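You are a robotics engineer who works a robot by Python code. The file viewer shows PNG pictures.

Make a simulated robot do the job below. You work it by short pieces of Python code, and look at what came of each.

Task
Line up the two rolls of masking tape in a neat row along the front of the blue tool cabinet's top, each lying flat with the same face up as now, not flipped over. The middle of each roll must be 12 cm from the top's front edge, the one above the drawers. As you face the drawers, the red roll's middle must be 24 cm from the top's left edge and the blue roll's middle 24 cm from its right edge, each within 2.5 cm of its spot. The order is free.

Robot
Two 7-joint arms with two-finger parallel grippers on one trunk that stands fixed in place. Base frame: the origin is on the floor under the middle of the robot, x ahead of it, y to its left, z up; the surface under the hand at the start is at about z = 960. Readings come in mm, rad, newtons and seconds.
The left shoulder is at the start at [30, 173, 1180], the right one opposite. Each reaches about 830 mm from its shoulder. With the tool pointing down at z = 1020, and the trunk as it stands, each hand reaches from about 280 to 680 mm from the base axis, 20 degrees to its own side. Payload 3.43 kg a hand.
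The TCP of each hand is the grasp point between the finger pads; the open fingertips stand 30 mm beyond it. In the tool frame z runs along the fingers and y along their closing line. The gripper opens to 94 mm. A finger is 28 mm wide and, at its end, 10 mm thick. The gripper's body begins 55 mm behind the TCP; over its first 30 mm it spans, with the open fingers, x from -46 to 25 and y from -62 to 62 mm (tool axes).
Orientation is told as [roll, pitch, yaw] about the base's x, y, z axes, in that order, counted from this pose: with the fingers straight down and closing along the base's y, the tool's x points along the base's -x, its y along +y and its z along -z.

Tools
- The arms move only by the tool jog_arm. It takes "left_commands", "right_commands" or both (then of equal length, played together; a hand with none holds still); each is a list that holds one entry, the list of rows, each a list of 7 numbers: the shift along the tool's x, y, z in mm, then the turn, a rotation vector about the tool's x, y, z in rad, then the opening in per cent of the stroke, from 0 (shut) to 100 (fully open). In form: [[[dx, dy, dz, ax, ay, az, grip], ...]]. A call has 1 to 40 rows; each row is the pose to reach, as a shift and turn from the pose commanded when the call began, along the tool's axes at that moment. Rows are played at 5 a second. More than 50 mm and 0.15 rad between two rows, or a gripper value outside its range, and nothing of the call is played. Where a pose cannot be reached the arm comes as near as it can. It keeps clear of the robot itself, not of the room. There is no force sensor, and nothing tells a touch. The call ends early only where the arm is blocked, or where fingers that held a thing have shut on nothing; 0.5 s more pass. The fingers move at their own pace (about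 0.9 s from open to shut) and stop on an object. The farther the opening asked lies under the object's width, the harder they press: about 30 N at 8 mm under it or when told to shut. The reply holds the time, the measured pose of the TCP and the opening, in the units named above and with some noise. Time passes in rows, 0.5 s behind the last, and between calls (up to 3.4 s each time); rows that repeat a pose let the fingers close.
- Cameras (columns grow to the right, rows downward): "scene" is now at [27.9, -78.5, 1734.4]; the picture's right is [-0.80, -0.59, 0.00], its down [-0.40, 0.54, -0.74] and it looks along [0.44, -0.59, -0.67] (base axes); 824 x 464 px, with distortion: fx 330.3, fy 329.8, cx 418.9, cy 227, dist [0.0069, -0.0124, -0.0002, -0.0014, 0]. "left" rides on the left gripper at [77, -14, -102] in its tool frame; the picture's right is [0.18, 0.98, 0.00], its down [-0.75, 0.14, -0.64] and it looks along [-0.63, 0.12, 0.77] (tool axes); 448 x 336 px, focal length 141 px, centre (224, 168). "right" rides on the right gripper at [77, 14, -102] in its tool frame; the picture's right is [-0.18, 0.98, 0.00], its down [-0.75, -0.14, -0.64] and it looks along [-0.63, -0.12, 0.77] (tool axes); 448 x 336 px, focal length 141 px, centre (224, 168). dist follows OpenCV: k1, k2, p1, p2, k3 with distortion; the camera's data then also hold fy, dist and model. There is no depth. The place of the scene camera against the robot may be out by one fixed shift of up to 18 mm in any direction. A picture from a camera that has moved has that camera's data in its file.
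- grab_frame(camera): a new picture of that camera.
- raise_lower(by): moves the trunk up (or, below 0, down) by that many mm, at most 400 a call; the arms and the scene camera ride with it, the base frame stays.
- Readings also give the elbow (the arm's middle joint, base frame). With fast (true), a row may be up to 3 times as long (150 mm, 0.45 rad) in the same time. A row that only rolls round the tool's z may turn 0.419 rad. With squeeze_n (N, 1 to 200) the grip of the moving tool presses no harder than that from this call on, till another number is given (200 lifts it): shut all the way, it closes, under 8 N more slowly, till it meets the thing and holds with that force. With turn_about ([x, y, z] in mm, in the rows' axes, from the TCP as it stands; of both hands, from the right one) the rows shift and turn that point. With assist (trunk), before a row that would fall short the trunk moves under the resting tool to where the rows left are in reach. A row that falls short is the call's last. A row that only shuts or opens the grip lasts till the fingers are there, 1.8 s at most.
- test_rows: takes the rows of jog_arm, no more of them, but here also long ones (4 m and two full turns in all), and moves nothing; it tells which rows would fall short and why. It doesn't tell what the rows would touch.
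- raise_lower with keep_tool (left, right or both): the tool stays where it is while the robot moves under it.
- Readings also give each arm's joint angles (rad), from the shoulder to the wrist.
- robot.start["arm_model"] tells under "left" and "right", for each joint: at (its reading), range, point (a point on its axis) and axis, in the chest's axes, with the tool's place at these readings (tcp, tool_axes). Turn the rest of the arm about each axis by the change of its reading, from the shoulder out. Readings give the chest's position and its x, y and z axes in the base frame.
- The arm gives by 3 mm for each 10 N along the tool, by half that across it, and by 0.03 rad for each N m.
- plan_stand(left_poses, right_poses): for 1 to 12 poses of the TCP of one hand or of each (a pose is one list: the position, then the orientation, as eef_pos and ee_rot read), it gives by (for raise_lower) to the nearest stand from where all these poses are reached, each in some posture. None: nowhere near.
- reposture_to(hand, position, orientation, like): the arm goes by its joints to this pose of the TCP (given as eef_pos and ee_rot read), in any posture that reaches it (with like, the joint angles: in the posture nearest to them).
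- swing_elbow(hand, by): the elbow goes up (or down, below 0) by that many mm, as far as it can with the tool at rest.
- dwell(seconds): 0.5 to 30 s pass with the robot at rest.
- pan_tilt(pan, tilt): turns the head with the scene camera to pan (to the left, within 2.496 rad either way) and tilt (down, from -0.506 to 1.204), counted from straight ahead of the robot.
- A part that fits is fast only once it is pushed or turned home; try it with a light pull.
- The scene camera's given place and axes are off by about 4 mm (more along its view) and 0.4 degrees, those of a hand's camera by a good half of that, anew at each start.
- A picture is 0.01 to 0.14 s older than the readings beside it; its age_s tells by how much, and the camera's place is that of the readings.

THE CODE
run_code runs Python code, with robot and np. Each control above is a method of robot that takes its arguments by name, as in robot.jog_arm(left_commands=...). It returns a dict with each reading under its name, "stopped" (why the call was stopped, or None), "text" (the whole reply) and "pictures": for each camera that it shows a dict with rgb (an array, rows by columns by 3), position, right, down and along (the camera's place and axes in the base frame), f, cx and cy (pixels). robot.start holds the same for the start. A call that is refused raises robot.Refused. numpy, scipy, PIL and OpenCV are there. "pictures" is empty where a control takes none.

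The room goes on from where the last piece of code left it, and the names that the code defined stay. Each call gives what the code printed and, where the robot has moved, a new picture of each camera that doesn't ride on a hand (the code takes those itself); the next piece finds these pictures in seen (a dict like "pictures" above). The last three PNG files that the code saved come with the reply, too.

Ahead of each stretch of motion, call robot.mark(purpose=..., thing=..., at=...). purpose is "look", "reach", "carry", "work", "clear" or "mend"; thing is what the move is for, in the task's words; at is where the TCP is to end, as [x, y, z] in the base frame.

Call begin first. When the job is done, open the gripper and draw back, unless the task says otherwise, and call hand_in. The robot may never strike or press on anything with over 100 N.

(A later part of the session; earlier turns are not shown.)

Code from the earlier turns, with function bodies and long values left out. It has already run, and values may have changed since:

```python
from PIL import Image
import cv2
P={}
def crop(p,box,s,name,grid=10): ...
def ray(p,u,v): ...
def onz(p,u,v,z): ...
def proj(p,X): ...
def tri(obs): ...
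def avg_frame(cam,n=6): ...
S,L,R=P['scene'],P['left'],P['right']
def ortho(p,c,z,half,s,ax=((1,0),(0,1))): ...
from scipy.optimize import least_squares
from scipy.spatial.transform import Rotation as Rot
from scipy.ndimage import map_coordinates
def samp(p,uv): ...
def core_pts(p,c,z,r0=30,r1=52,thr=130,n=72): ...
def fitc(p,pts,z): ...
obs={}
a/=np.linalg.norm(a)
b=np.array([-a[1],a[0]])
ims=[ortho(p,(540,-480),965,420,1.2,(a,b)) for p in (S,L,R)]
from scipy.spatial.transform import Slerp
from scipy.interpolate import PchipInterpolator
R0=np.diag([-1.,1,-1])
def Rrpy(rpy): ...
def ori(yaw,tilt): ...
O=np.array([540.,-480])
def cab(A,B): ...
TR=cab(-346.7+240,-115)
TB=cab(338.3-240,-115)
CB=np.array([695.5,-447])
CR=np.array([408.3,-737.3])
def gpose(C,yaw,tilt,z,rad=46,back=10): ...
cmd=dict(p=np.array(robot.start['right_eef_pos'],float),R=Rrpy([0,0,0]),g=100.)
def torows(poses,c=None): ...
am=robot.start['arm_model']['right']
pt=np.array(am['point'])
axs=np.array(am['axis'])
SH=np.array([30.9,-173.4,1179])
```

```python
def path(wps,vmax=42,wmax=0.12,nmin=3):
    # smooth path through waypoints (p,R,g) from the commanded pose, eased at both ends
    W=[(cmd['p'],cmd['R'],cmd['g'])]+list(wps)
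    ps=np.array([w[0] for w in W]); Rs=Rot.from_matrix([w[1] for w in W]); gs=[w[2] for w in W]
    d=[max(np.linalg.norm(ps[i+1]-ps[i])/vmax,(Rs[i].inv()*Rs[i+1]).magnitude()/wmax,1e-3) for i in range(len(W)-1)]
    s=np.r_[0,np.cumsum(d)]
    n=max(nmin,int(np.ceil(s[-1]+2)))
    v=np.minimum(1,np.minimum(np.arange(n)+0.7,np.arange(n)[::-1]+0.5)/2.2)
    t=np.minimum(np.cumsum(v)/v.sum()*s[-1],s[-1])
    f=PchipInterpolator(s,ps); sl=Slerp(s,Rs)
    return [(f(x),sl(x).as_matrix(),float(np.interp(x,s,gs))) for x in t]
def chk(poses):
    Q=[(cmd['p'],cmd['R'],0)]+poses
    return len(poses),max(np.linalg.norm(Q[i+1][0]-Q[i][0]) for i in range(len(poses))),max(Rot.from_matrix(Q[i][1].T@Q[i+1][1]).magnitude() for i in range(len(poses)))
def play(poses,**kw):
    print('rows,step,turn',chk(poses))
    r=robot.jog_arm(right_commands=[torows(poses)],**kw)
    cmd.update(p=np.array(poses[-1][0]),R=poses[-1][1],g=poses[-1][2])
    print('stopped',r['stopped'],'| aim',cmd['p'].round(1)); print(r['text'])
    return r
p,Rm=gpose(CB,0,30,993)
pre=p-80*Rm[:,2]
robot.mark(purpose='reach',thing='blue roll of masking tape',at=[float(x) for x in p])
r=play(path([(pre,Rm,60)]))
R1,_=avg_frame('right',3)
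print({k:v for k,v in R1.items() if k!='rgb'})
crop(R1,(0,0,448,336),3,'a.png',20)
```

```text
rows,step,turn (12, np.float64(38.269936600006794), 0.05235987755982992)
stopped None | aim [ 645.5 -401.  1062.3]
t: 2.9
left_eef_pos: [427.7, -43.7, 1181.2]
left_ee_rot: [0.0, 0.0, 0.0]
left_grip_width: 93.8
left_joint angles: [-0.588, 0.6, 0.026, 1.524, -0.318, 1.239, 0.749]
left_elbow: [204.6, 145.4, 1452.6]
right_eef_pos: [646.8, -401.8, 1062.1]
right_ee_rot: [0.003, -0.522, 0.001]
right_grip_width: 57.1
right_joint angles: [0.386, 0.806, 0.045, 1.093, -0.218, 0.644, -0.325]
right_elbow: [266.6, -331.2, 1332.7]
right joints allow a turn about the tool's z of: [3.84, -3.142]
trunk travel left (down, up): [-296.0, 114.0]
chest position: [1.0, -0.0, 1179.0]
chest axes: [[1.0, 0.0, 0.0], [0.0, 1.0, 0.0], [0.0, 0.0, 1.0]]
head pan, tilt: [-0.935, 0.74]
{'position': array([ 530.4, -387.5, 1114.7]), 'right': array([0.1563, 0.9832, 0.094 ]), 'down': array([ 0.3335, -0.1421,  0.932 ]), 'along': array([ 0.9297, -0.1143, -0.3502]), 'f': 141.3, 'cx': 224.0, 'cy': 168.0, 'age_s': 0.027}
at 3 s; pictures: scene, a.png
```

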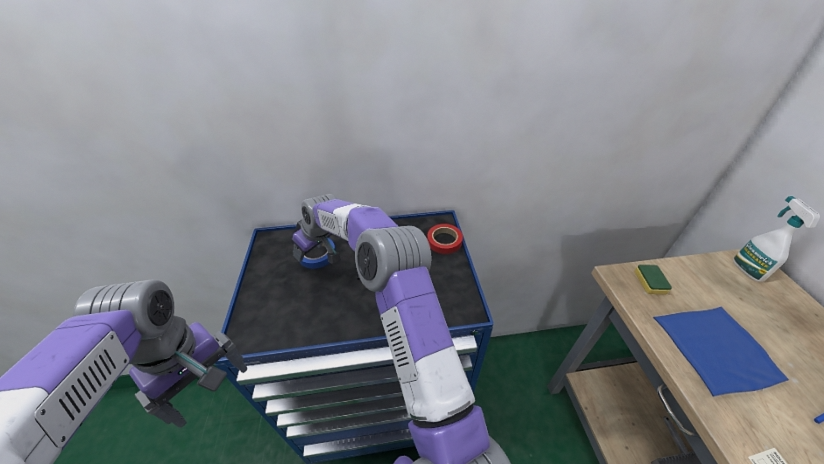

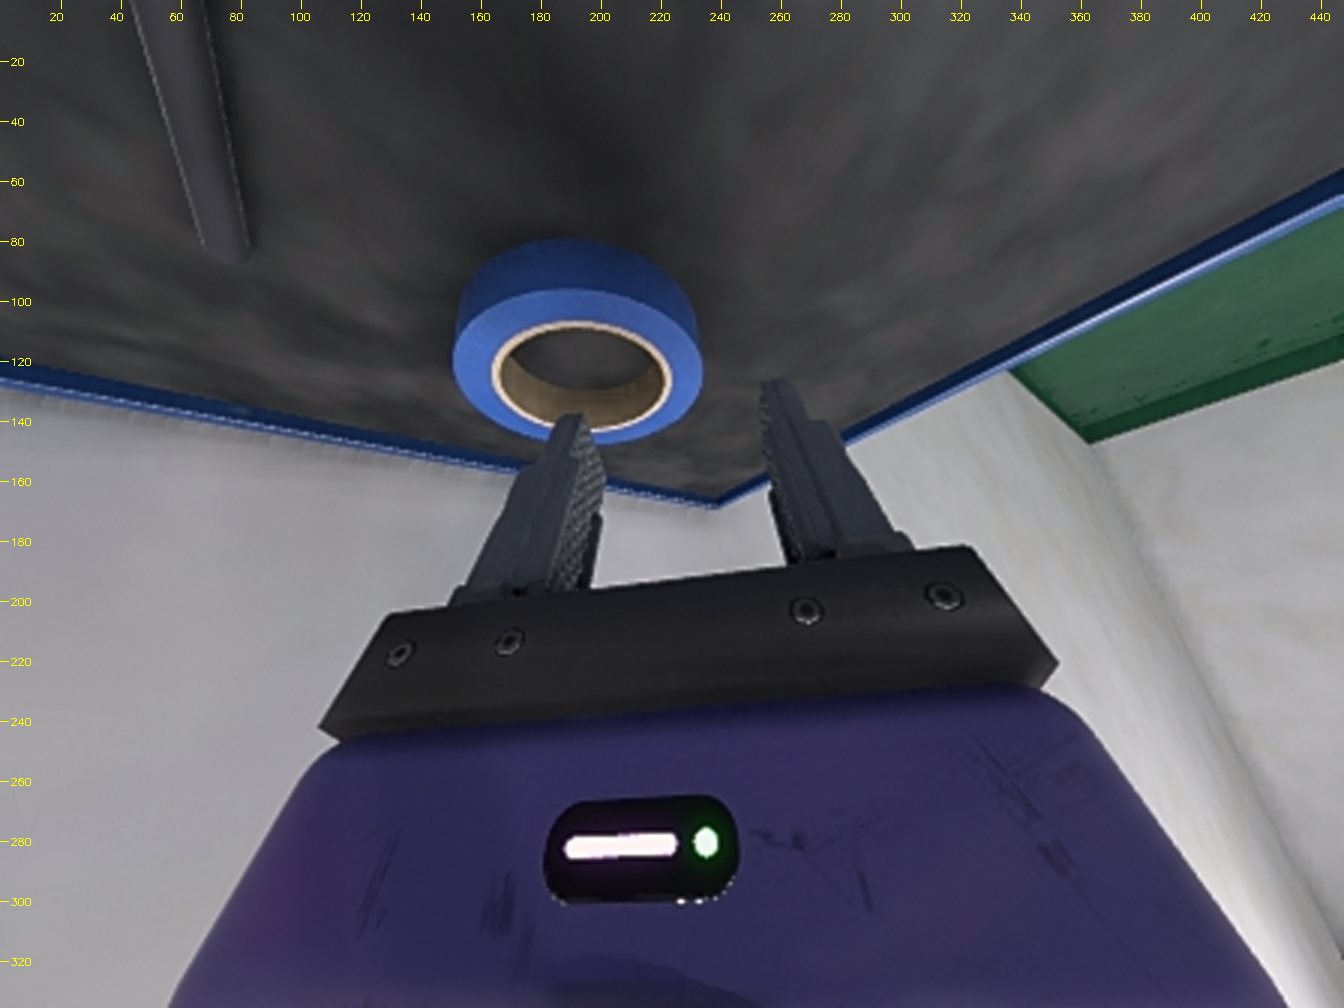

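```python
S1,_=avg_frame('scene',3)
pts=core_pts(R1,CB,980,thr=135); obs['bR1']=pts
for z in (974,977,980,983,986): print(z,fitc(R1,pts,z),fitc(R,obs['bR'],z),fitc(L,obs['bL'],z))
pts=core_pts(S1,(426,-760),980,thr=115); obs['rS']=pts; print(fitc(S1,pts,980))
# height of the roll from the near side
for u in (180,188,196):
    col=R1['rgb'][72:104,u].astype(int); print(u,[(72+i,*map(int,c[[0,2]])) for i,c in enumerate(col)])
def overlay(p,box,s,curves,name):
    x0,y0,x1,y1=box
    im=cv2.resize(p['rgb'][y0:y1,x0:x1],None,fx=s,fy=s,interpolation=cv2.INTER_CUBIC).copy()
    for X,col in curves:
        for u,v in proj(p,X): cv2.circle(im,(int((u-x0+.5)*s),int((v-y0+.5)*s)),1,col,-1)
    Image.fromarray(im).save(name)
def circ(c,r,z,n=72):
    t=np.linspace(0,2*np.pi,n); return np.c_[c[0]+r*np.cos(t),c[1]+r*np.sin(t),np.full(n,z)]
c=fitc(R1,obs['bR1'],980)[0]
overlay(R1,(140,65,250,160),9,[(circ(c,57,980),(255,255,0)),(circ(c,57,956),(0,255,0)),(circ(c,38,956),(255,0,0))],'a.png')
```

```text
974 (array([ 709.9, -449.7,   43.7]), np.float64(0.3), 67) (array([ 702.7, -449.3,   40.7]), np.float64(0.52), 40) (array([ 702. , -454.2,   40.3]), np.float64(0.5), 72)
977 (array([ 706. , -448.3,   42.7]), np.float64(0.29), 67) (array([ 699.3, -448.4,   40.4]), np.float64(0.52), 40) (array([ 698.6, -450.3,   39.9]), np.float64(0.5), 72)
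980 (array([ 702.2, -447. ,   41.8]), np.float64(0.29), 67) (array([ 695.9, -447.5,   40.1]), np.float64(0.52), 40) (array([ 695.2, -446.5,   39.5]), np.float64(0.49), 72)
983 (array([ 698.4, -445.7,   40.9]), np.float64(0.28), 67) (array([ 692.4, -446.5,   39.8]), np.float64(0.51), 40) (array([ 691.7, -442.7,   39.1]), np.float64(0.49), 72)
986 (array([ 694.6, -444.4,   39.9]), np.float64(0.27), 67) (array([ 689. , -445.6,   39.5]), np.float64(0.51), 40) (array([ 688.3, -438.8,   38.7]), np.float64(0.48), 72)
(array([ 426.2, -760.4,   40.9]), np.float64(0.46), 63)
180 [(72, 39, 42), (73, 38, 41), (74, 35, 37), (75, 34, 36), (76, 32, 34), (77, 31, 33), (78, 29, 34), (79, 26, 41), (80, 28, 59), (81, 24, 67), (82, 25, 74), (83, 24, 74), (84, 24, 77), (85, 26, 80), (86, 26, 80), (87, 26, 82), (88, 27, 85), (89, 28, 87), (90, 28, 89), (91, 29, 90), (92, 30, 91), (93, 28, 90), (94, 29, 90), (95, 27, 93), (96, 25, 101), (97, 66, 155), (98, 59, 158), (99, 57, 159), (100, 58, 161), (101, 59, 161), (102, 58, 159), (103, 56, 157)]
188 [(72, 39, 41), (73, 38, 40), (74, 36, 38), (75, 34, 37), (76, 33, 35), (77, 32, 36), (78, 28, 39), (79, 27, 51), (80, 26, 65), (81, 24, 70), (82, 25, 74), (83, 23, 74), (84, 25, 77), (85, 26, 80), (86, 27, 81), (87, 27, 82), (88, 27, 83), (89, 27, 85), (90, 27, 87), (91, 28, 89), (92, 28, 90), (93, 29, 91), (94, 26, 91), (95, 24, 95), (96, 48, 128), (97, 59, 148), (98, 56, 149), (99, 54, 149), (100, 55, 151), (101, 54, 152), (102, 55, 154), (103, 56, 156)]
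196 [(72, 36, 39), (73, 36, 39), (74, 36, 38), (75, 35, 37), (76, 35, 37), (77, 35, 37), (78, 35, 40), (79, 31, 46), (80, 26, 56), (81, 21, 62), (82, 22, 68), (83, 22, 69), (84, 22, 71), (85, 24, 74), (86, 24, 76), (87, 24, 77), (88, 24, 78), (89, 24, 79), (90, 25, 80), (91, 26, 82), (92, 26, 84), (93, 27, 86), (94, 24, 85), (95, 22, 87), (96, 31, 104), (97, 61, 144), (98, 54, 143), (99, 53, 144), (100, 53, 144), (101, 51, 143), (102, 52, 144), (103, 53, 146)]
at 3 s; pictures: a.png
```

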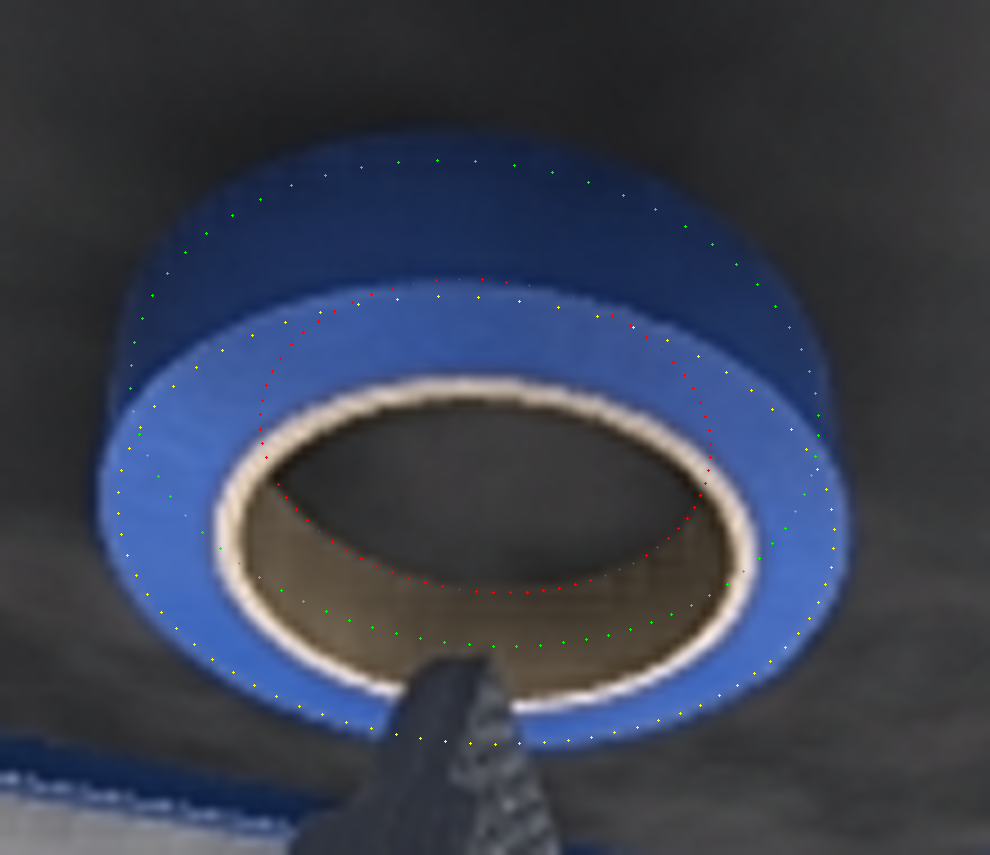

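```python
def rim_pts(p,side,rng,z=966,off=(0,0),w=22,step=12):
    # ridge of the light blue rim top along one side
    base={'F':-231,'B':224,'L':-343,'R':334.5}[side]; out=[]
    H,W=p['rgb'].shape[:2]
    for t in np.arange(rng[0],rng[1],step):
        ds=np.arange(-w,w,0.25)
        X=np.array([[*(cab(t,base+d) if side in 'FB' else cab(base+d,t))+np.array(off),z] for d in ds])
        if ((X-p['position'])@p['along']).min()<20: continue
        uv=proj(p,X)
        if uv.min()<1 or uv[:,0].max()>W-2 or uv[:,1].max()>H-2: continue
        col=samp(p,uv); bl=col[:,2]-col[:,0]
        if bl.max()<45: continue
        # outer edge: for the front rim use the brightness ridge, else half-height of blueness
        if side=='F':
            v=col[:,2]*(bl>30); i=v.argmax(); 
            m=(v>0.85*v[i])&(abs(ds-ds[i])<6); out.append(uv[m].mean(0))
        else:
            i=bl.argmax(); red=col[:,0]; j=np.where((np.arange(len(ds))>i)&(red>(red[i]+red[-1])/2))[0]
            if len(j) and red[-1]-red[i]>50: out.append(uv[j[0]])
    return np.array(out)
rim=[]
for nm,p,side,rng,off in [('R',R,'F',(-110,320),(0,0)),('R',R,'R',(-130,40),(0,0)),('R',R,'R',(170,215),(0,0)),('R',R,'B',(170,320),(0,0)),
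   ('L',L,'F',(-330,-285),(0,0)),('L',L,'F',(-180,20),(0,0)),('L',L,'L',(-215,-140),(0,0)),('L',L,'B',(-270,-20),(0,0)),
   ('R',R1,'B',(-110,60),(6,-6)),('R',R1,'B',(-330,-240),(6,-6)),('R',R1,'L',(-20,60),(6,6)),
   ('S',S1,'F',(-260,90),(20,-17)),('S',S,'F',(90,320),(20,-17)),('S',S1,'L',(-120,210),(22,-10)),('S',S1,'R',(-210,30),(15,-20)),('S',S,'B',(-330,-80),(25,-25)),('S',S1,'B',(170,320),(25,-25))]:
    q=rim_pts(p,side,rng,off=off); print(nm,side,len(q))
    if len(q): rim.append((nm,p,side,q))
rings=[('R',R,'b',obs['bR']),('R',R,'r',obs['rR']),('R',R1,'b',obs['bR1']),('L',L,'b',obs['bL']),('S',S,'b',obs['bS']),('S',S1,'r',obs['rS'])]
def corr(p,e):
    M=np.c_[p['right'],p['down'],p['along']]; q=dict(p)
    q['position']=p['position']+M@e[:3]; M2=M@Rot.from_rotvec(e[3:]).as_matrix()
    q['right'],q['down'],q['along']=M2.T; return q
def onzs(p,uv,z):
    fy=p.get('fy',p['f']);K=np.array([[p['f'],0,p['cx']],[0,fy,p['cy']],[0,0,1]])
    xy=cv2.undistortPoints(np.array(uv,float).reshape(-1,1,2),K,np.array(p.get('dist',np.zeros(5)),float))[:,0]
    d=xy[:,:1]*p['right']+xy[:,1:]*p['down']+p['along']
    return p['position']+d*((z-p['position'][2])/d[:,2:])
def bundle(rings,rim,cents):
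    names=list(cents)
    def un(x):
        E={'R':x[0:6],'L':x[6:12],'S':x[12:18]}
        return E,x[18:26],{n:x[26+2*i:28+2*i] for i,n in enumerate(names)}
    def f(x):
        E,(zt,rc,zr,yaw,eF,eB,eL,eR),C=un(x); res=[]
        for k,s in (('R',2.3),('L',2.3),('S',11)): res+=[E[k][:3]/s,E[k][3:]/(0.005 if k!='S' else 0.007)]
        def add(p,q,z,fn):
            r0=fn(onzs(p,q,z)[:,:2]); g=np.hypot(fn(onzs(p,q+[.1,0],z)[:,:2])-r0,fn(onzs(p,q+[0,.1],z)[:,:2])-r0)*10
            return r0/g
        for k,p,n,q in rings:
            res.append(add(corr(p,E[k]),q,zt,lambda X:np.hypot(*(X-C[n]).T)-rc)/0.2*np.sqrt(10/len(q)))
        aa=Rot.from_rotvec([0,0,yaw]).apply([*a,0])[:2]; bb=np.array([-aa[1],aa[0]])
        for k,p,s,q in rim:
            v,e={'F':(bb,eF+4),'B':(bb,eB),'L':(aa,eL),'R':(aa,eR)}[s]
            res.append(add(corr(p,E[k]),q,zr,lambda X:(X-O)@v-e)/0.4*np.sqrt(3/len(q)))
        return np.concatenate(res)
    x0=np.r_[np.zeros(18),984,40,968,0,-235,228,-347,338,np.concatenate([cents[n] for n in names])]
    s=least_squares(f,x0,loss='soft_l1',x_scale='jac'); sd=np.sqrt(np.diag(np.linalg.inv(s.jac.T@s.jac)))
    return un(s.x),un(sd),s.cost
np.set_printoptions(suppress=True,precision=4)
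(E,G,C),SD,cost=bundle(rings,rim,{'b':CB,'r':CR}); print(E,G,C,SD[1:],cost,sep='\n')
q=corr(R1,E['R'])
overlay(q,(140,65,250,160),9,[(circ(C['b'],57.5,G[0]),(255,255,0)),(circ(C['b'],57.5,G[0]-24),(0,255,0)),(circ(C['b'],38,G[0]-24),(255,0,0))],'a.png')
```

```text
R F 35
R R 13
R R 4
R B 13
L F 4
L F 17
L L 0
L B 21
R B 9
R B 8
R L 0
S F 27
S F 20
S L 0
S R 11
S B 21
S B 13
Traceback (most recent call last):
  File "code9", line 61, in <module>
    (E,G,C),SD,cost=bundle(rings,rim,{'b':CB,'r':CR}); print(E,G,C,SD[1:],cost,sep='\n')
                    ~~~~~~^^^^^^^^^^^^^^^^^^^^^^^^^^^
  File "code9", line 58, in bundle
    s=least_squares(f,x0,loss='soft_l1',x_scale='jac'); sd=np.sqrt(np.diag(np.linalg.inv(s.jac.T@s.jac)))
                                                                           ~~~~~~~~~~~~~^^^^^^^^^^^^^^^
numpy.linalg.LinAlgError: Singular matrix
at 3 s; pictures: none, as the robot has not moved
```

```python
def rim_pts(p,side,rng,z=966,off=(0,0),w=22,step=12):
    base={'F':-231,'B':224,'L':-343,'R':334.5}[side]; out=[]
    H,W=p['rgb'].shape[:2]
    for t in np.arange(rng[0],rng[1],step):
        ds=np.arange(-w,w,0.25)*(-1 if side=='L' else 1)
        X=np.array([[*(cab(t,base+d) if side in 'FB' else cab(base+d,t))+np.array(off),z] for d in ds])
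        if ((X-p['position'])@p['along']).min()<20: continue
        uv=proj(p,X)
        if uv.min()<1 or uv[:,0].max()>W-2 or uv[:,1].max()>H-2: continue
        col=samp(p,uv); bl=col[:,2]-col[:,0]
        if bl.max()<45: continue
        if side=='F':
            v=col[:,2]*(bl>30); i=v.argmax(); 
            m=(v>0.85*v[i])&(abs(ds-ds[i])<6); out.append(uv[m].mean(0))
        else:
            i=bl.argmax(); red=col[:,0]; j=np.where((np.arange(len(ds))>i)&(red>(red[i]+red[-1])/2))[0]
            if len(j) and red[-1]-red[i]>50: out.append(uv[j[0]])
    return np.array(out)
for nm,p,side,rng,off in [('L',L,'L',(-215,-140),(0,0)),('R',R1,'L',(-50,60),(6,6)),('R',R1,'L',(170,215),(6,6)),('S',S1,'L',(-120,210),(22,-10))]:
    q=rim_pts(p,side,rng,off=off); print(nm,side,len(q))
    if len(q): rim.append((nm,p,side,q))
(E,G,C),SD,cost=bundle(rings,rim,{'b':CB,'r':CR}); print(E,G,C,SD[1:],cost,sep='\n')
q=corr(R1,E['R'])
overlay(q,(140,65,250,160),9,[(circ(C['b'],57.5,G[0]),(255,255,0)),(circ(C['b'],57.5,G[0]-24),(0,255,0)),(circ(C['b'],38,G[0]-24),(255,0,0))],'a.png')
```

```text
L L 6
R L 6
R L 3
S L 28
{'R': array([-0.94  , -0.7165, -1.0341, -0.0083,  0.0059, -0.0023]), 'L': array([ 0.5265,  1.9397, -3.9919, -0.0043, -0.0032, -0.0003]), 'S': array([-3.8677, 14.3142,  5.2251, -0.0044,  0.0008, -0.0042])}
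[ 989.7975   39.2711  974.2402    0.0037 -236.8761  222.1777 -344.8641
  329.8095]
{'b': array([ 691.1361, -443.1768]), 'r': array([ 409.0011, -727.3553])}
(array([2.2397, 0.2185, 2.3188, 0.0022, 1.8017, 3.0073, 1.9581, 3.2452]), {'b': array([1.6727, 2.2036]), 'r': array([1.9416, 3.163 ])})
25.205657253287825
at 3 s; pictures: a.png
```

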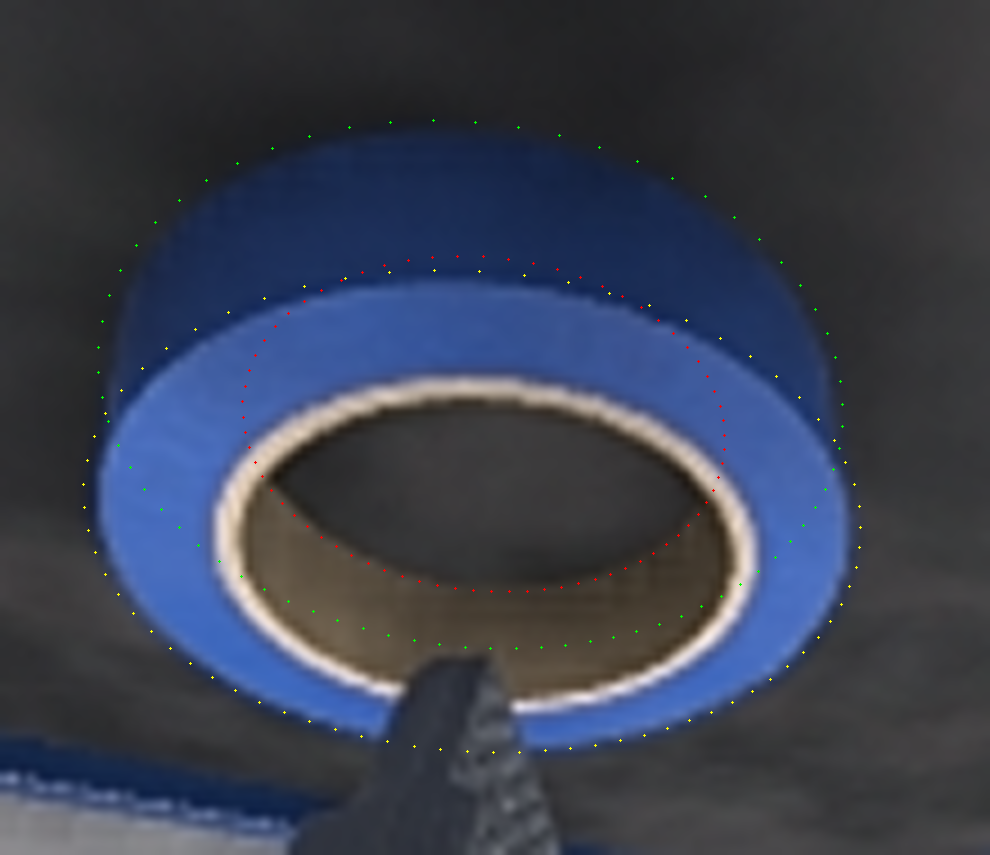

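```python
cmd['p']=cmd['p']+np.array([1.3,-0.6,0])
CB=np.array([692.3,-443.8])
p,Rm=gpose(CB,0,30,999,rad=45.5)
robot.mark(purpose='reach',thing='blue roll of masking tape',at=[float(x) for x in p])
r=play(path([(p,Rm,60)],vmax=25)+[(p,Rm,0)])
R2,_=avg_frame('right',3)
crop(R2,(0,0,448,336),3,'a.png',20)
```

```text
rows,step,turn (6, np.float64(24.21146563181929), 0.0)
stopped None | aim [ 682.3 -398.3  999. ]
t: 5.2
left_eef_pos: [427.6, -43.7, 1181.2]
left_ee_rot: [0.0, 0.0, 0.0]
left_grip_width: 93.8
left_joint angles: [-0.588, 0.6, 0.026, 1.524, -0.318, 1.241, 0.749]
left_elbow: [204.6, 145.4, 1452.6]
right_eef_pos: [683.4, -398.0, 999.4]
right_ee_rot: [0.003, -0.522, 0.001]
right_grip_width: 19.5
right_joint angles: [0.387, 1.04, 0.049, 0.841, -0.216, 0.66, -0.342]
right_elbow: [306.1, -321.9, 1267.0]
right joints allow a turn about the tool's z of: [3.84, -2.967]
trunk travel left (down, up): [-296.0, 114.0]
chest position: [0.9, -0.0, 1179.0]
chest axes: [[1.0, 0.0, 0.0], [0.0, 1.0, 0.0], [0.0, 0.0, 1.0]]
head pan, tilt: [-0.935, 0.74]
at 5 s; pictures: scene, a.png
```

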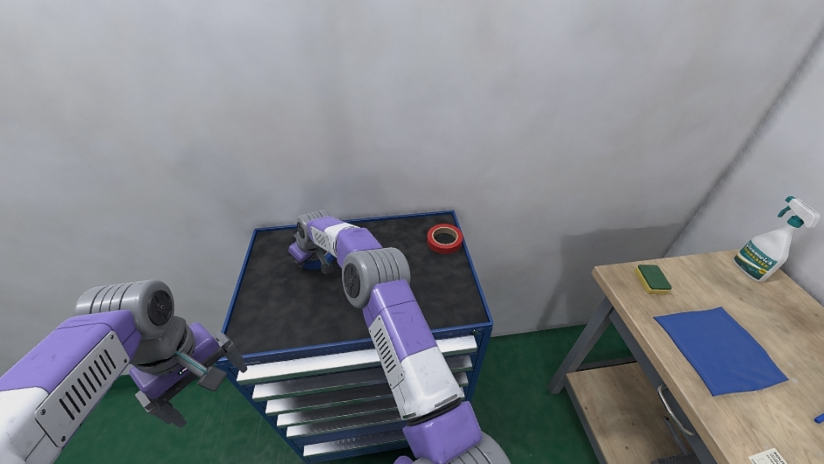

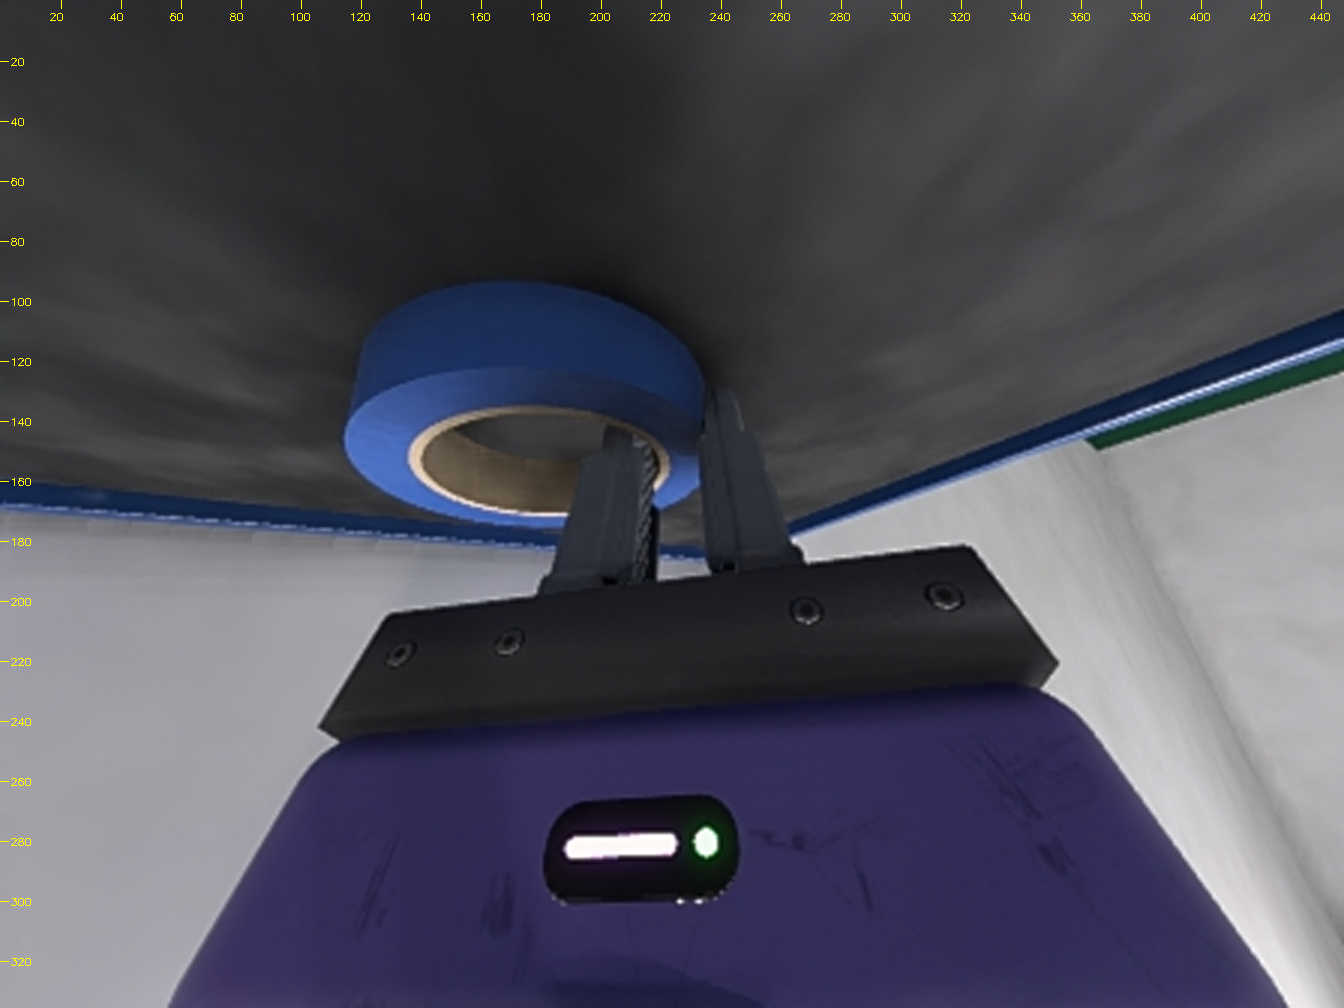

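```python
def fit3d(p,pts,c0,rc=39.5):
    def f(x):
        M=Rot.from_rotvec([x[3],x[4],0]).as_matrix(); t=np.linspace(0,2*np.pi,1500)
        X=x[:3]+(np.c_[rc*np.cos(t),rc*np.sin(t),0*t])@M.T
        uv=proj(p,X); T=np.gradient(uv,axis=0);T/=np.linalg.norm(T,axis=1)[:,None]
        i=np.linalg.norm(pts[:,None]-uv[None],axis=2).argmin(1); d=pts-uv[i]
        return d[:,0]*T[i,1]-d[:,1]*T[i,0]
    s=least_squares(f,[*c0,0,0],loss='soft_l1',f_scale=0.4,x_scale=[1,1,1,.02,.02]); return s.x[:3].round(1),np.degrees(s.x[3:]).round(1),np.median(abs(s.fun)).round(2),len(pts)
q=corr(R2,E['R']); pts=core_pts(q,CB,988,thr=105); obs['bR2']=pts
print(fit3d(q,pts,[*CB,988])); print(fit3d(corr(R1,E['R']),obs['bR1'],[*CB,988]))
for nm,p,side,rng,off in [('R',R2,'L',(-20,150),(0,0)),('R',R2,'B',(-100,30),(0,0))]:
    qq=rim_pts(corr(p,E['R']),side,rng,off=off,z=973,w=30); print(nm,side,len(qq))
    if len(qq): rim.append((nm,p,side,qq))
(E,G,C),SD,cost=bundle(rings,rim,{'b':CB,'r':CR}); print(E,G,C,SD[1:],cost,sep='\n')
def spots(G):
    zt,rc,zr,yaw,eF,eB,eL,eR=G
    aa=Rot.from_rotvec([0,0,yaw]).apply([*a,0])[:2]; bb=np.array([-aa[1],aa[0]])
    return O+(eL+240)*aa+(eF+120)*bb,O+(eR-240)*aa+(eF+120)*bb
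print(spots(G),TR,TB)
```

```text
(array([ 689.8, -441.1,  987.9]), array([ 1. , -0.4]), np.float64(0.2), 44)
(array([ 692.6, -443.6,  988.8]), array([-0.1, -0.4]), np.float64(0.09), 67)
R L 12
R B 6
{'R': array([-2.0641, -0.8735, -2.287 , -0.0062,  0.0051, -0.0023]), 'L': array([ 1.3852,  1.1499, -6.1035, -0.0034, -0.0025,  0.0001]), 'S': array([-0.4539, 14.866 ,  1.982 , -0.0036,  0.0001, -0.0045])}
[ 988.6533   39.5037  971.7703    0.004  -236.9079  225.6916 -345.5855
  333.9468]
{'b': array([ 690.7247, -444.6394]), 'r': array([ 407.5679, -730.3263])}
(array([2.2293, 0.1876, 2.1018, 0.002 , 2.0519, 2.699 , 2.1912, 2.9694]), {'b': array([1.7387, 2.6072]), 'r': array([1.9448, 3.1593])})
32.303249784281334
(array([ 532.0345, -322.6714]), array([ 390.9074, -463.7256])) [ 534.7963 -323.2109] [ 389.2256 -467.5514]
at 5 s; pictures: none, as the robot has not moved
```

```python
TR,TB=spots(G)
p,Rm=gpose(TB,-22,30,998.7,rad=44,back=7)
robot.mark(purpose='carry',thing='blue roll of masking tape',at=[float(x) for x in p])
p0=cmd['p'].copy(); d=(p-p0); d[2]=0; d/=np.linalg.norm(d)
r=play(path([(p0+[0,0,28]+3*d,cmd['R'],0),(p0+[0,0,55]+50*d,ori(-3,30),0),(p+[0,0,52]-45*d,ori(-19,30),0),(p+[0,0,22],Rm,0)],vmax=35))
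R3,_=avg_frame('right',3)
crop(R3,(0,0,448,336),3,'a.png',20)
q=corr(R3,E['R']); pts=core_pts(q,TB,1010,thr=105); print(fit3d(q,pts,[*TB,1010]),TB)
print(fit3d(corr(R2,E['R']),obs['bR2'],[*CB,988]))
```

```text
rows,step,turn (12, np.float64(35.11874212725035), 0.04826989699279112)
stopped None | aim [ 400.9 -420.3 1020.7]
t: 8.0
left_eef_pos: [427.6, -43.8, 1181.2]
left_ee_rot: [0.0, 0.0, 0.0]
left_grip_width: 93.8
left_joint angles: [-0.588, 0.6, 0.026, 1.524, -0.318, 1.241, 0.749]
left_elbow: [204.6, 145.4, 1452.6]
right_eef_pos: [399.8, -419.7, 1020.3]
right_ee_rot: [0.002, -0.526, -0.382]
right_grip_width: 19.4
right_joint angles: [0.148, 0.311, -0.517, 2.201, -0.351, -0.049, 0.063]
right_elbow: [152.8, -306.7, 1447.9]
right joints allow a turn about the tool's z of: [4.712, -4.363]
trunk travel left (down, up): [-296.0, 114.0]
chest position: [0.9, -0.0, 1179.0]
chest axes: [[1.0, 0.0, 0.0], [0.0, 1.0, 0.0], [0.0, 0.0, 1.0]]
head pan, tilt: [-0.935, 0.74]
(array([ 388.3, -462.5, 1009.1]), array([-0.2, -0.1]), np.float64(0.19), 44) [ 390.9074 -463.7256]
(array([ 688.3, -442.1,  987.9]), array([ 1. , -0.3]), np.float64(0.2), 44)
at 8 s; pictures: scene, a.png
```

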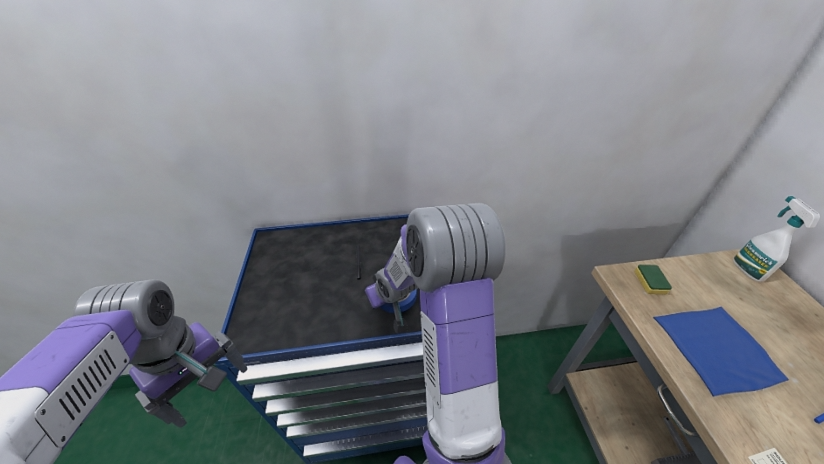

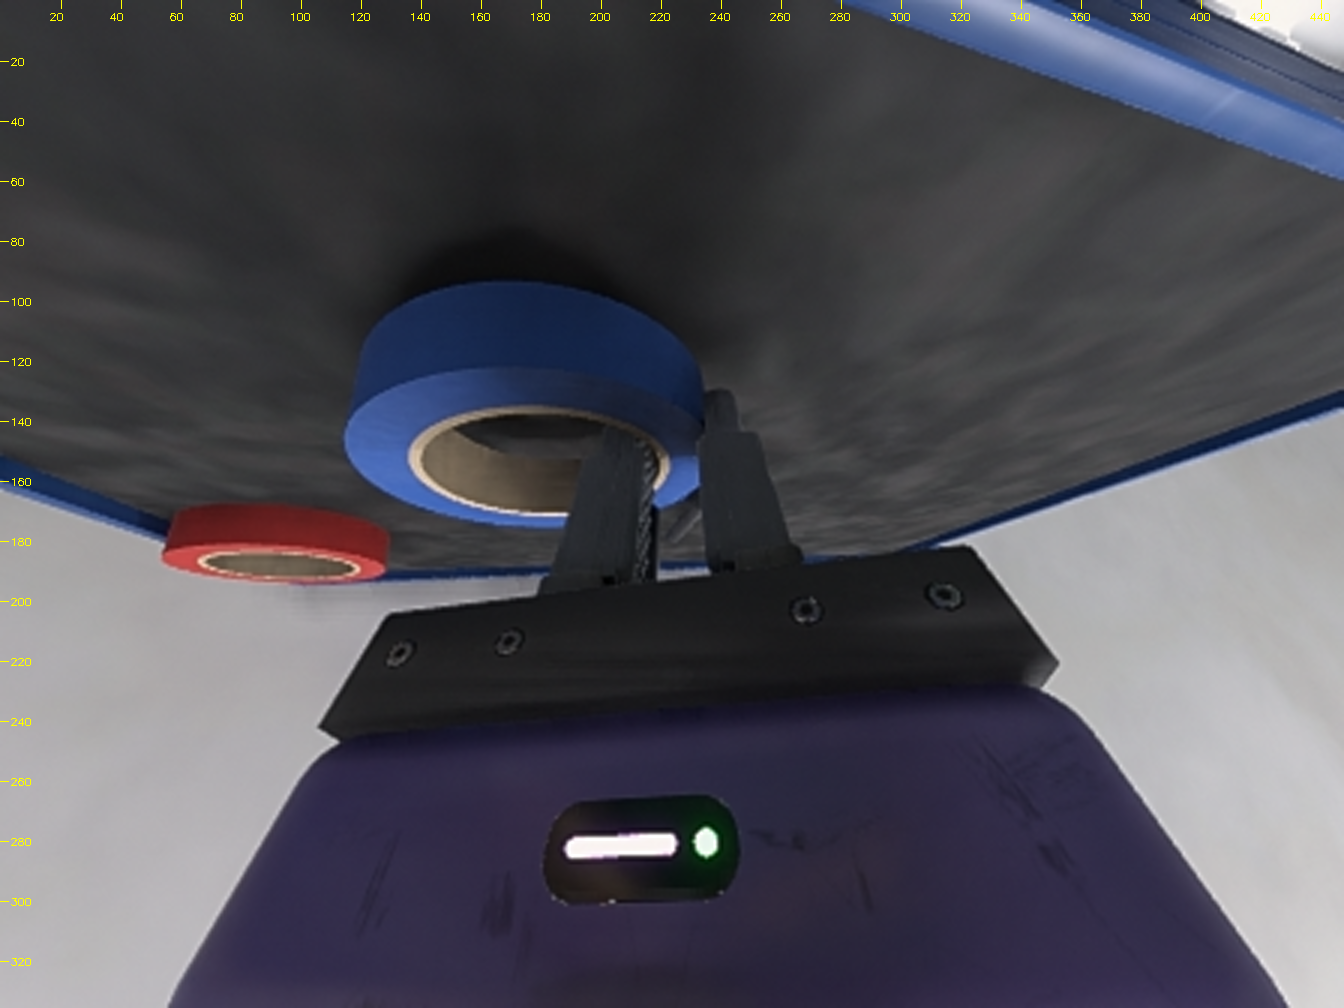

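```python
q=corr(R3,E['R'])
def ab(X): return np.round([(X[:2]-O)@a,(X[:2]-O)@b],1)
for uv in [(447,40),(400,20.5),(447,60),(330,18)]: print(uv,ab(onz(q,*uv,972)))
print('right',ab(onz(q,0,162.5,972)),'left',ab(onz(q,447,136,972)),'TB',ab(TB),'TR',ab(TR))
print(tri([(q,92,187.5),(corr(R,E['R']),105.5,144.2)]))
p,Rm=gpose(TB+[2,-1],-22,30,999,rad=44,back=7)
CR=np.array([407.5,-731])
pg,Rg=gpose(CR,-33,30,999,rad=44.5,back=8)
print(robot.test_rows(right_commands=[torows([(p,Rm,0),(p+[-8,3,60],Rm,60),(pg-80*Rg[:,2],Rg,60),(pg,Rg,60)])])['text'])
```

```text
(447, 40) [ -77.9 -238.2]
(400, 20.5) [ -28.4 -237.7]
(447, 60) [-102.9 -230. ]
(330, 18) [  15.4 -229.4]
right [332.6 -13. ] left [-347.5 -150.6] TB [  94.4 -116.5] TR [-105.1 -117.3]
(array([ 405.165 , -734.0409,  985.6916]), [array([1.1, 0.2]), array([-0.4, -0.5])])
every row is in reach
at 8 s; pictures: scene
```

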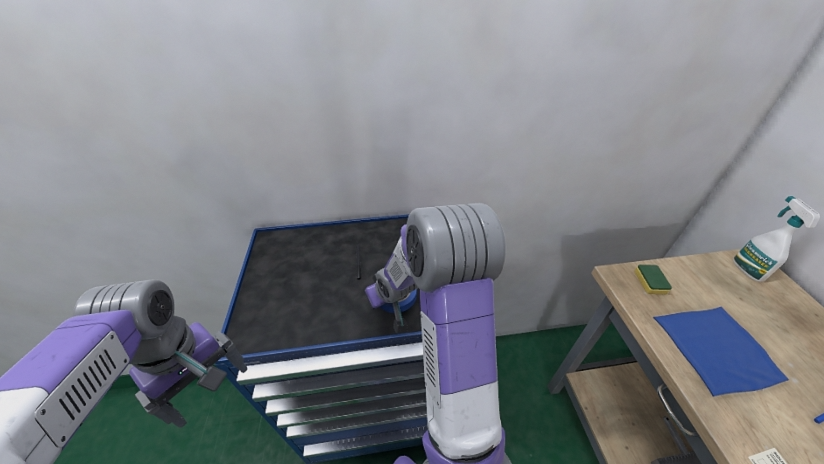

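```python
p,Rm=gpose(TB+[2,0],-22,30,999,rad=44,back=7)
robot.mark(purpose='carry',thing='blue roll of masking tape',at=[float(x) for x in p])
r=play(path([(p,Rm,0)],vmax=22))
assert r['stopped'] is None
robot.mark(purpose='clear',thing='blue roll of masking tape',at=[float(x) for x in p])
r=play([(p,Rm,60)])
assert r['stopped'] is None and r['right_grip_width']>50
robot.mark(purpose='reach',thing='red roll of masking tape',at=[float(x) for x in pg])
pre=pg-80*Rg[:,2]
r=play(path([(p+[-3,0,38],Rm,60),(p+[-8,-45,68],ori(-24,30),60),(pre,Rg,60)],vmax=38))
R4,_=avg_frame('right',3)
crop(R4,(0,0,448,336),3,'a.png',20)
q=corr(R4,E['R']); pts=core_pts(q,CR,988,thr=120); obs['rR4']=pts; print(fit3d(q,pts,[*CR,988]),fitc(q,pts,988.5))
```

```text
rows,step,turn (3, np.float64(12.10665055472914), 1.3653280996739678e-16)
stopped None | aim [ 402.9 -420.3  999. ]
t: 9.0
left_eef_pos: [427.5, -43.7, 1181.3]
left_ee_rot: [0.0, 0.0, 0.0]
left_grip_width: 93.8
left_joint angles: [-0.588, 0.6, 0.026, 1.524, -0.318, 1.239, 0.749]
left_elbow: [204.6, 145.4, 1452.6]
right_eef_pos: [402.5, -420.7, 1000.5]
right_ee_rot: [0.002, -0.526, -0.382]
right_grip_width: 19.4
right_joint angles: [0.195, 0.374, -0.487, 2.194, -0.354, -0.108, 0.07]
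right_elbow: [170.8, -315.0, 1436.3]
right joints allow a turn about the tool's z of: [4.712, -4.363]
trunk travel left (down, up): [-296.0, 114.0]
chest position: [0.8, 0.1, 1179.0]
chest axes: [[1.0, 0.0, 0.0001], [0.0, 1.0, -0.0001], [-0.0001, 0.0001, 1.0]]
head pan, tilt: [-0.935, 0.74]
rows,step,turn (1, np.float64(0.0), 1.0464969845800692e-16)
stopped None | aim [ 402.9 -420.3  999. ]
t: 9.7
left_eef_pos: [427.6, -43.7, 1181.2]
left_ee_rot: [0.0, 0.0, 0.0]
left_grip_width: 93.8
left_joint angles: [-0.588, 0.6, 0.026, 1.524, -0.318, 1.241, 0.749]
left_elbow: [204.6, 145.4, 1452.6]
right_eef_pos: [402.7, -420.8, 1000.5]
right_ee_rot: [0.002, -0.526, -0.382]
right_grip_width: 56.1
right_joint angles: [0.195, 0.374, -0.487, 2.194, -0.353, -0.108, 0.07]
right_elbow: [171.3, -315.8, 1437.4]
right joints allow a turn about the tool's z of: [4.712, -4.363]
trunk travel left (down, up): [-296.0, 114.0]
chest position: [0.9, -0.0, 1179.0]
chest axes: [[1.0, 0.0, 0.0], [0.0, 1.0, 0.0], [0.0, 0.0, 1.0]]
head pan, tilt: [-0.935, 0.74]
rows,step,turn (10, np.float64(38.96691129613666), 0.028607963140594495)
stopped None | aim [ 391.5 -667.5 1068.3]
t: 12.2
left_eef_pos: [427.6, -43.7, 1181.3]
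left_ee_rot: [0.0, 0.0, 0.0]
left_grip_width: 93.8
left_joint angles: [-0.588, 0.6, 0.026, 1.524, -0.318, 1.239, 0.749]
left_elbow: [204.6, 145.4, 1452.6]
right_eef_pos: [392.2, -668.2, 1070.5]
right_ee_rot: [0.005, -0.527, -0.579]
right_grip_width: 56.1
right_joint angles: [0.955, 0.485, 0.0, 1.391, 0.056, 0.497, -0.499]
right_elbow: [136.5, -401.0, 1381.9]
right joints allow a turn about the tool's z of: [4.189, -3.142]
trunk travel left (down, up): [-296.0, 114.0]
chest position: [0.9, 0.1, 1179.0]
chest axes: [[1.0, 0.0, 0.0], [0.0, 1.0, -0.0001], [0.0, 0.0001, 1.0]]
head pan, tilt: [-0.935, 0.74]
(array([ 407.3, -730.6,  986.7]), array([-0.3, -0.1]), np.float64(0.07), 67) (array([ 405.8, -728.7,   39.1]), np.float64(0.25), 67)
at 12 s; pictures: scene, a.png
```

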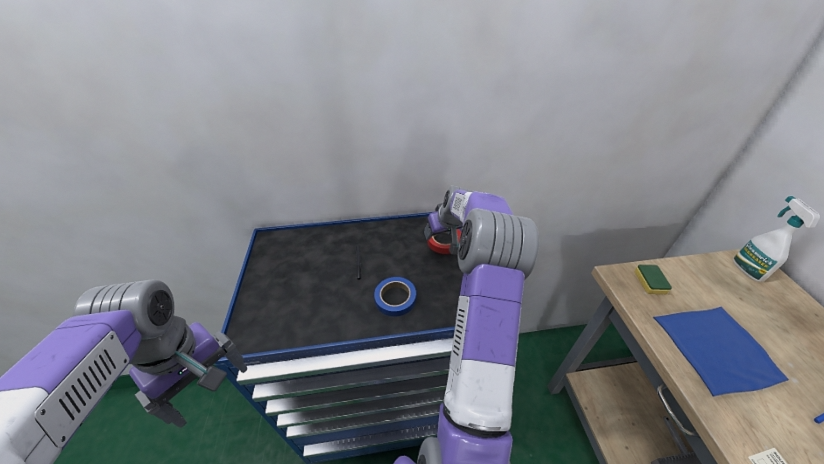

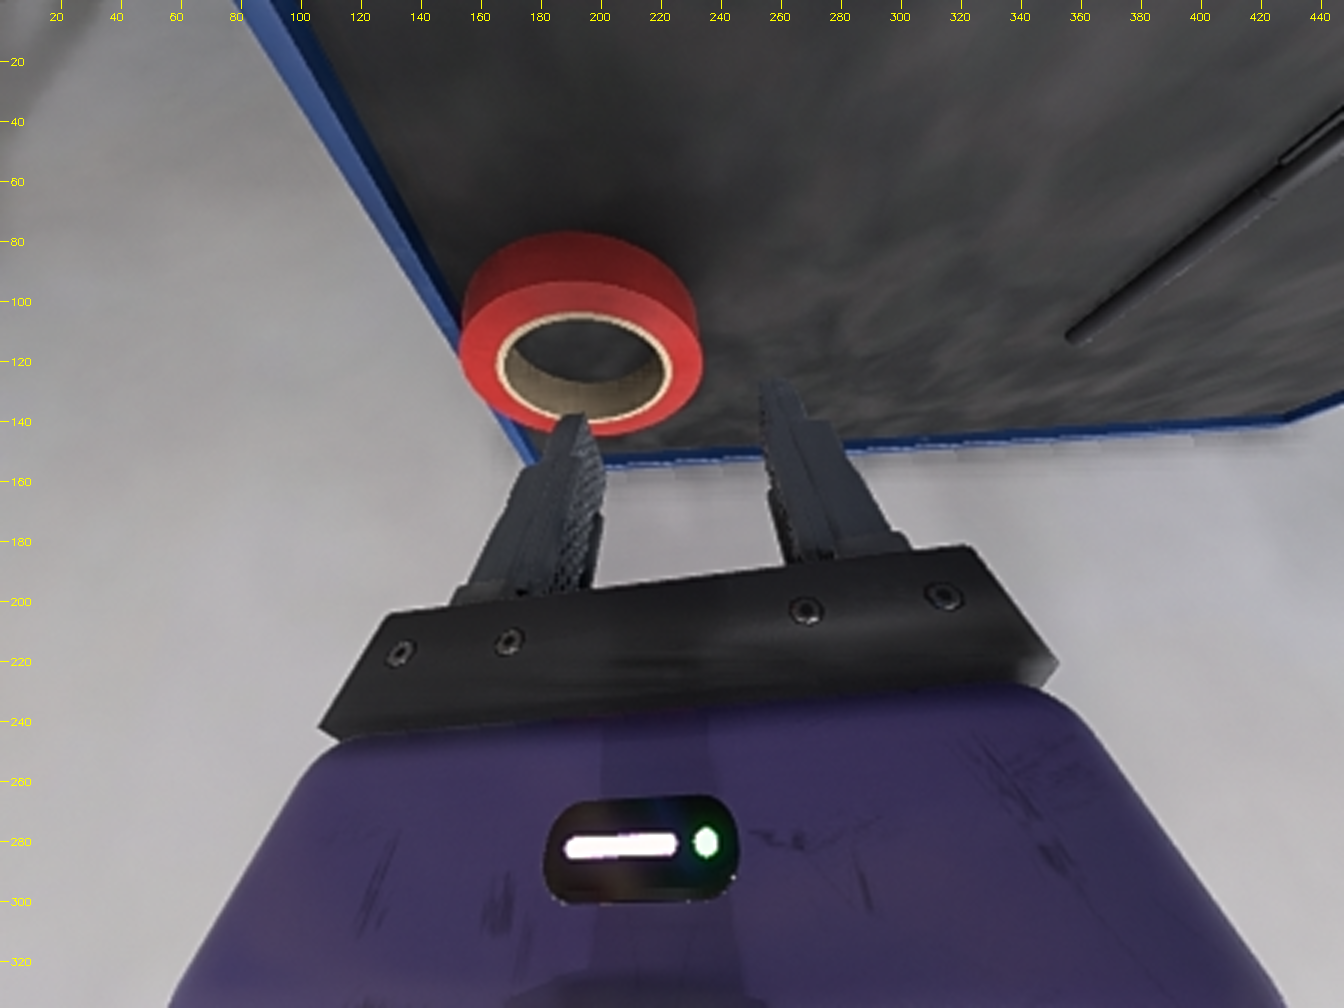

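```python
cmd['p']=cmd['p']+np.array([0.5,-0.6,1.6])
CR=np.array([407,-730.2])
pg,Rg=gpose(CR,-33,30,999,rad=44.5,back=7)
robot.mark(purpose='reach',thing='red roll of masking tape',at=[float(x) for x in pg])
r=play(path([(pg,Rg,60)],vmax=25)+[(pg,Rg,0)])
zg=r['right_eef_pos'][2]
R5,_=avg_frame('right',3)
crop(R5,(0,0,448,336),3,'a.png',20)
q=corr(R5,E['R']); pts=core_pts(q,CR,988,thr=100); print(fit3d(q,pts,[*CR,988]))
```

```text
rows,step,turn (7, np.float64(20.274563736948746), 9.516895184204562e-17)
stopped None | aim [ 425.4 -689.1  999. ]
t: 14.5
left_eef_pos: [427.7, -43.6, 1181.1]
left_ee_rot: [0.0, 0.0, 0.0]
left_grip_width: 93.8
left_joint angles: [-0.588, 0.6, 0.026, 1.524, -0.318, 1.241, 0.749]
left_elbow: [204.6, 145.4, 1452.6]
right_eef_pos: [425.7, -687.3, 997.1]
right_ee_rot: [0.006, -0.527, -0.579]
right_grip_width: 20.7
right_joint angles: [0.951, 0.719, 0.002, 1.196, 0.058, 0.459, -0.499]
right_elbow: [169.9, -432.0, 1320.5]
right joints allow a turn about the tool's z of: [4.014, -3.142]
trunk travel left (down, up): [-296.0, 114.0]
chest position: [1.0, 0.1, 1179.0]
chest axes: [[1.0, 0.0, -0.0001], [0.0, 1.0, -0.0001], [0.0001, 0.0001, 1.0]]
head pan, tilt: [-0.935, 0.74]
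(array([ 407.6, -728.2,  985.5]), array([-0.4, -0.4]), np.float64(0.15), 42)
at 15 s; pictures: scene, a.png
```

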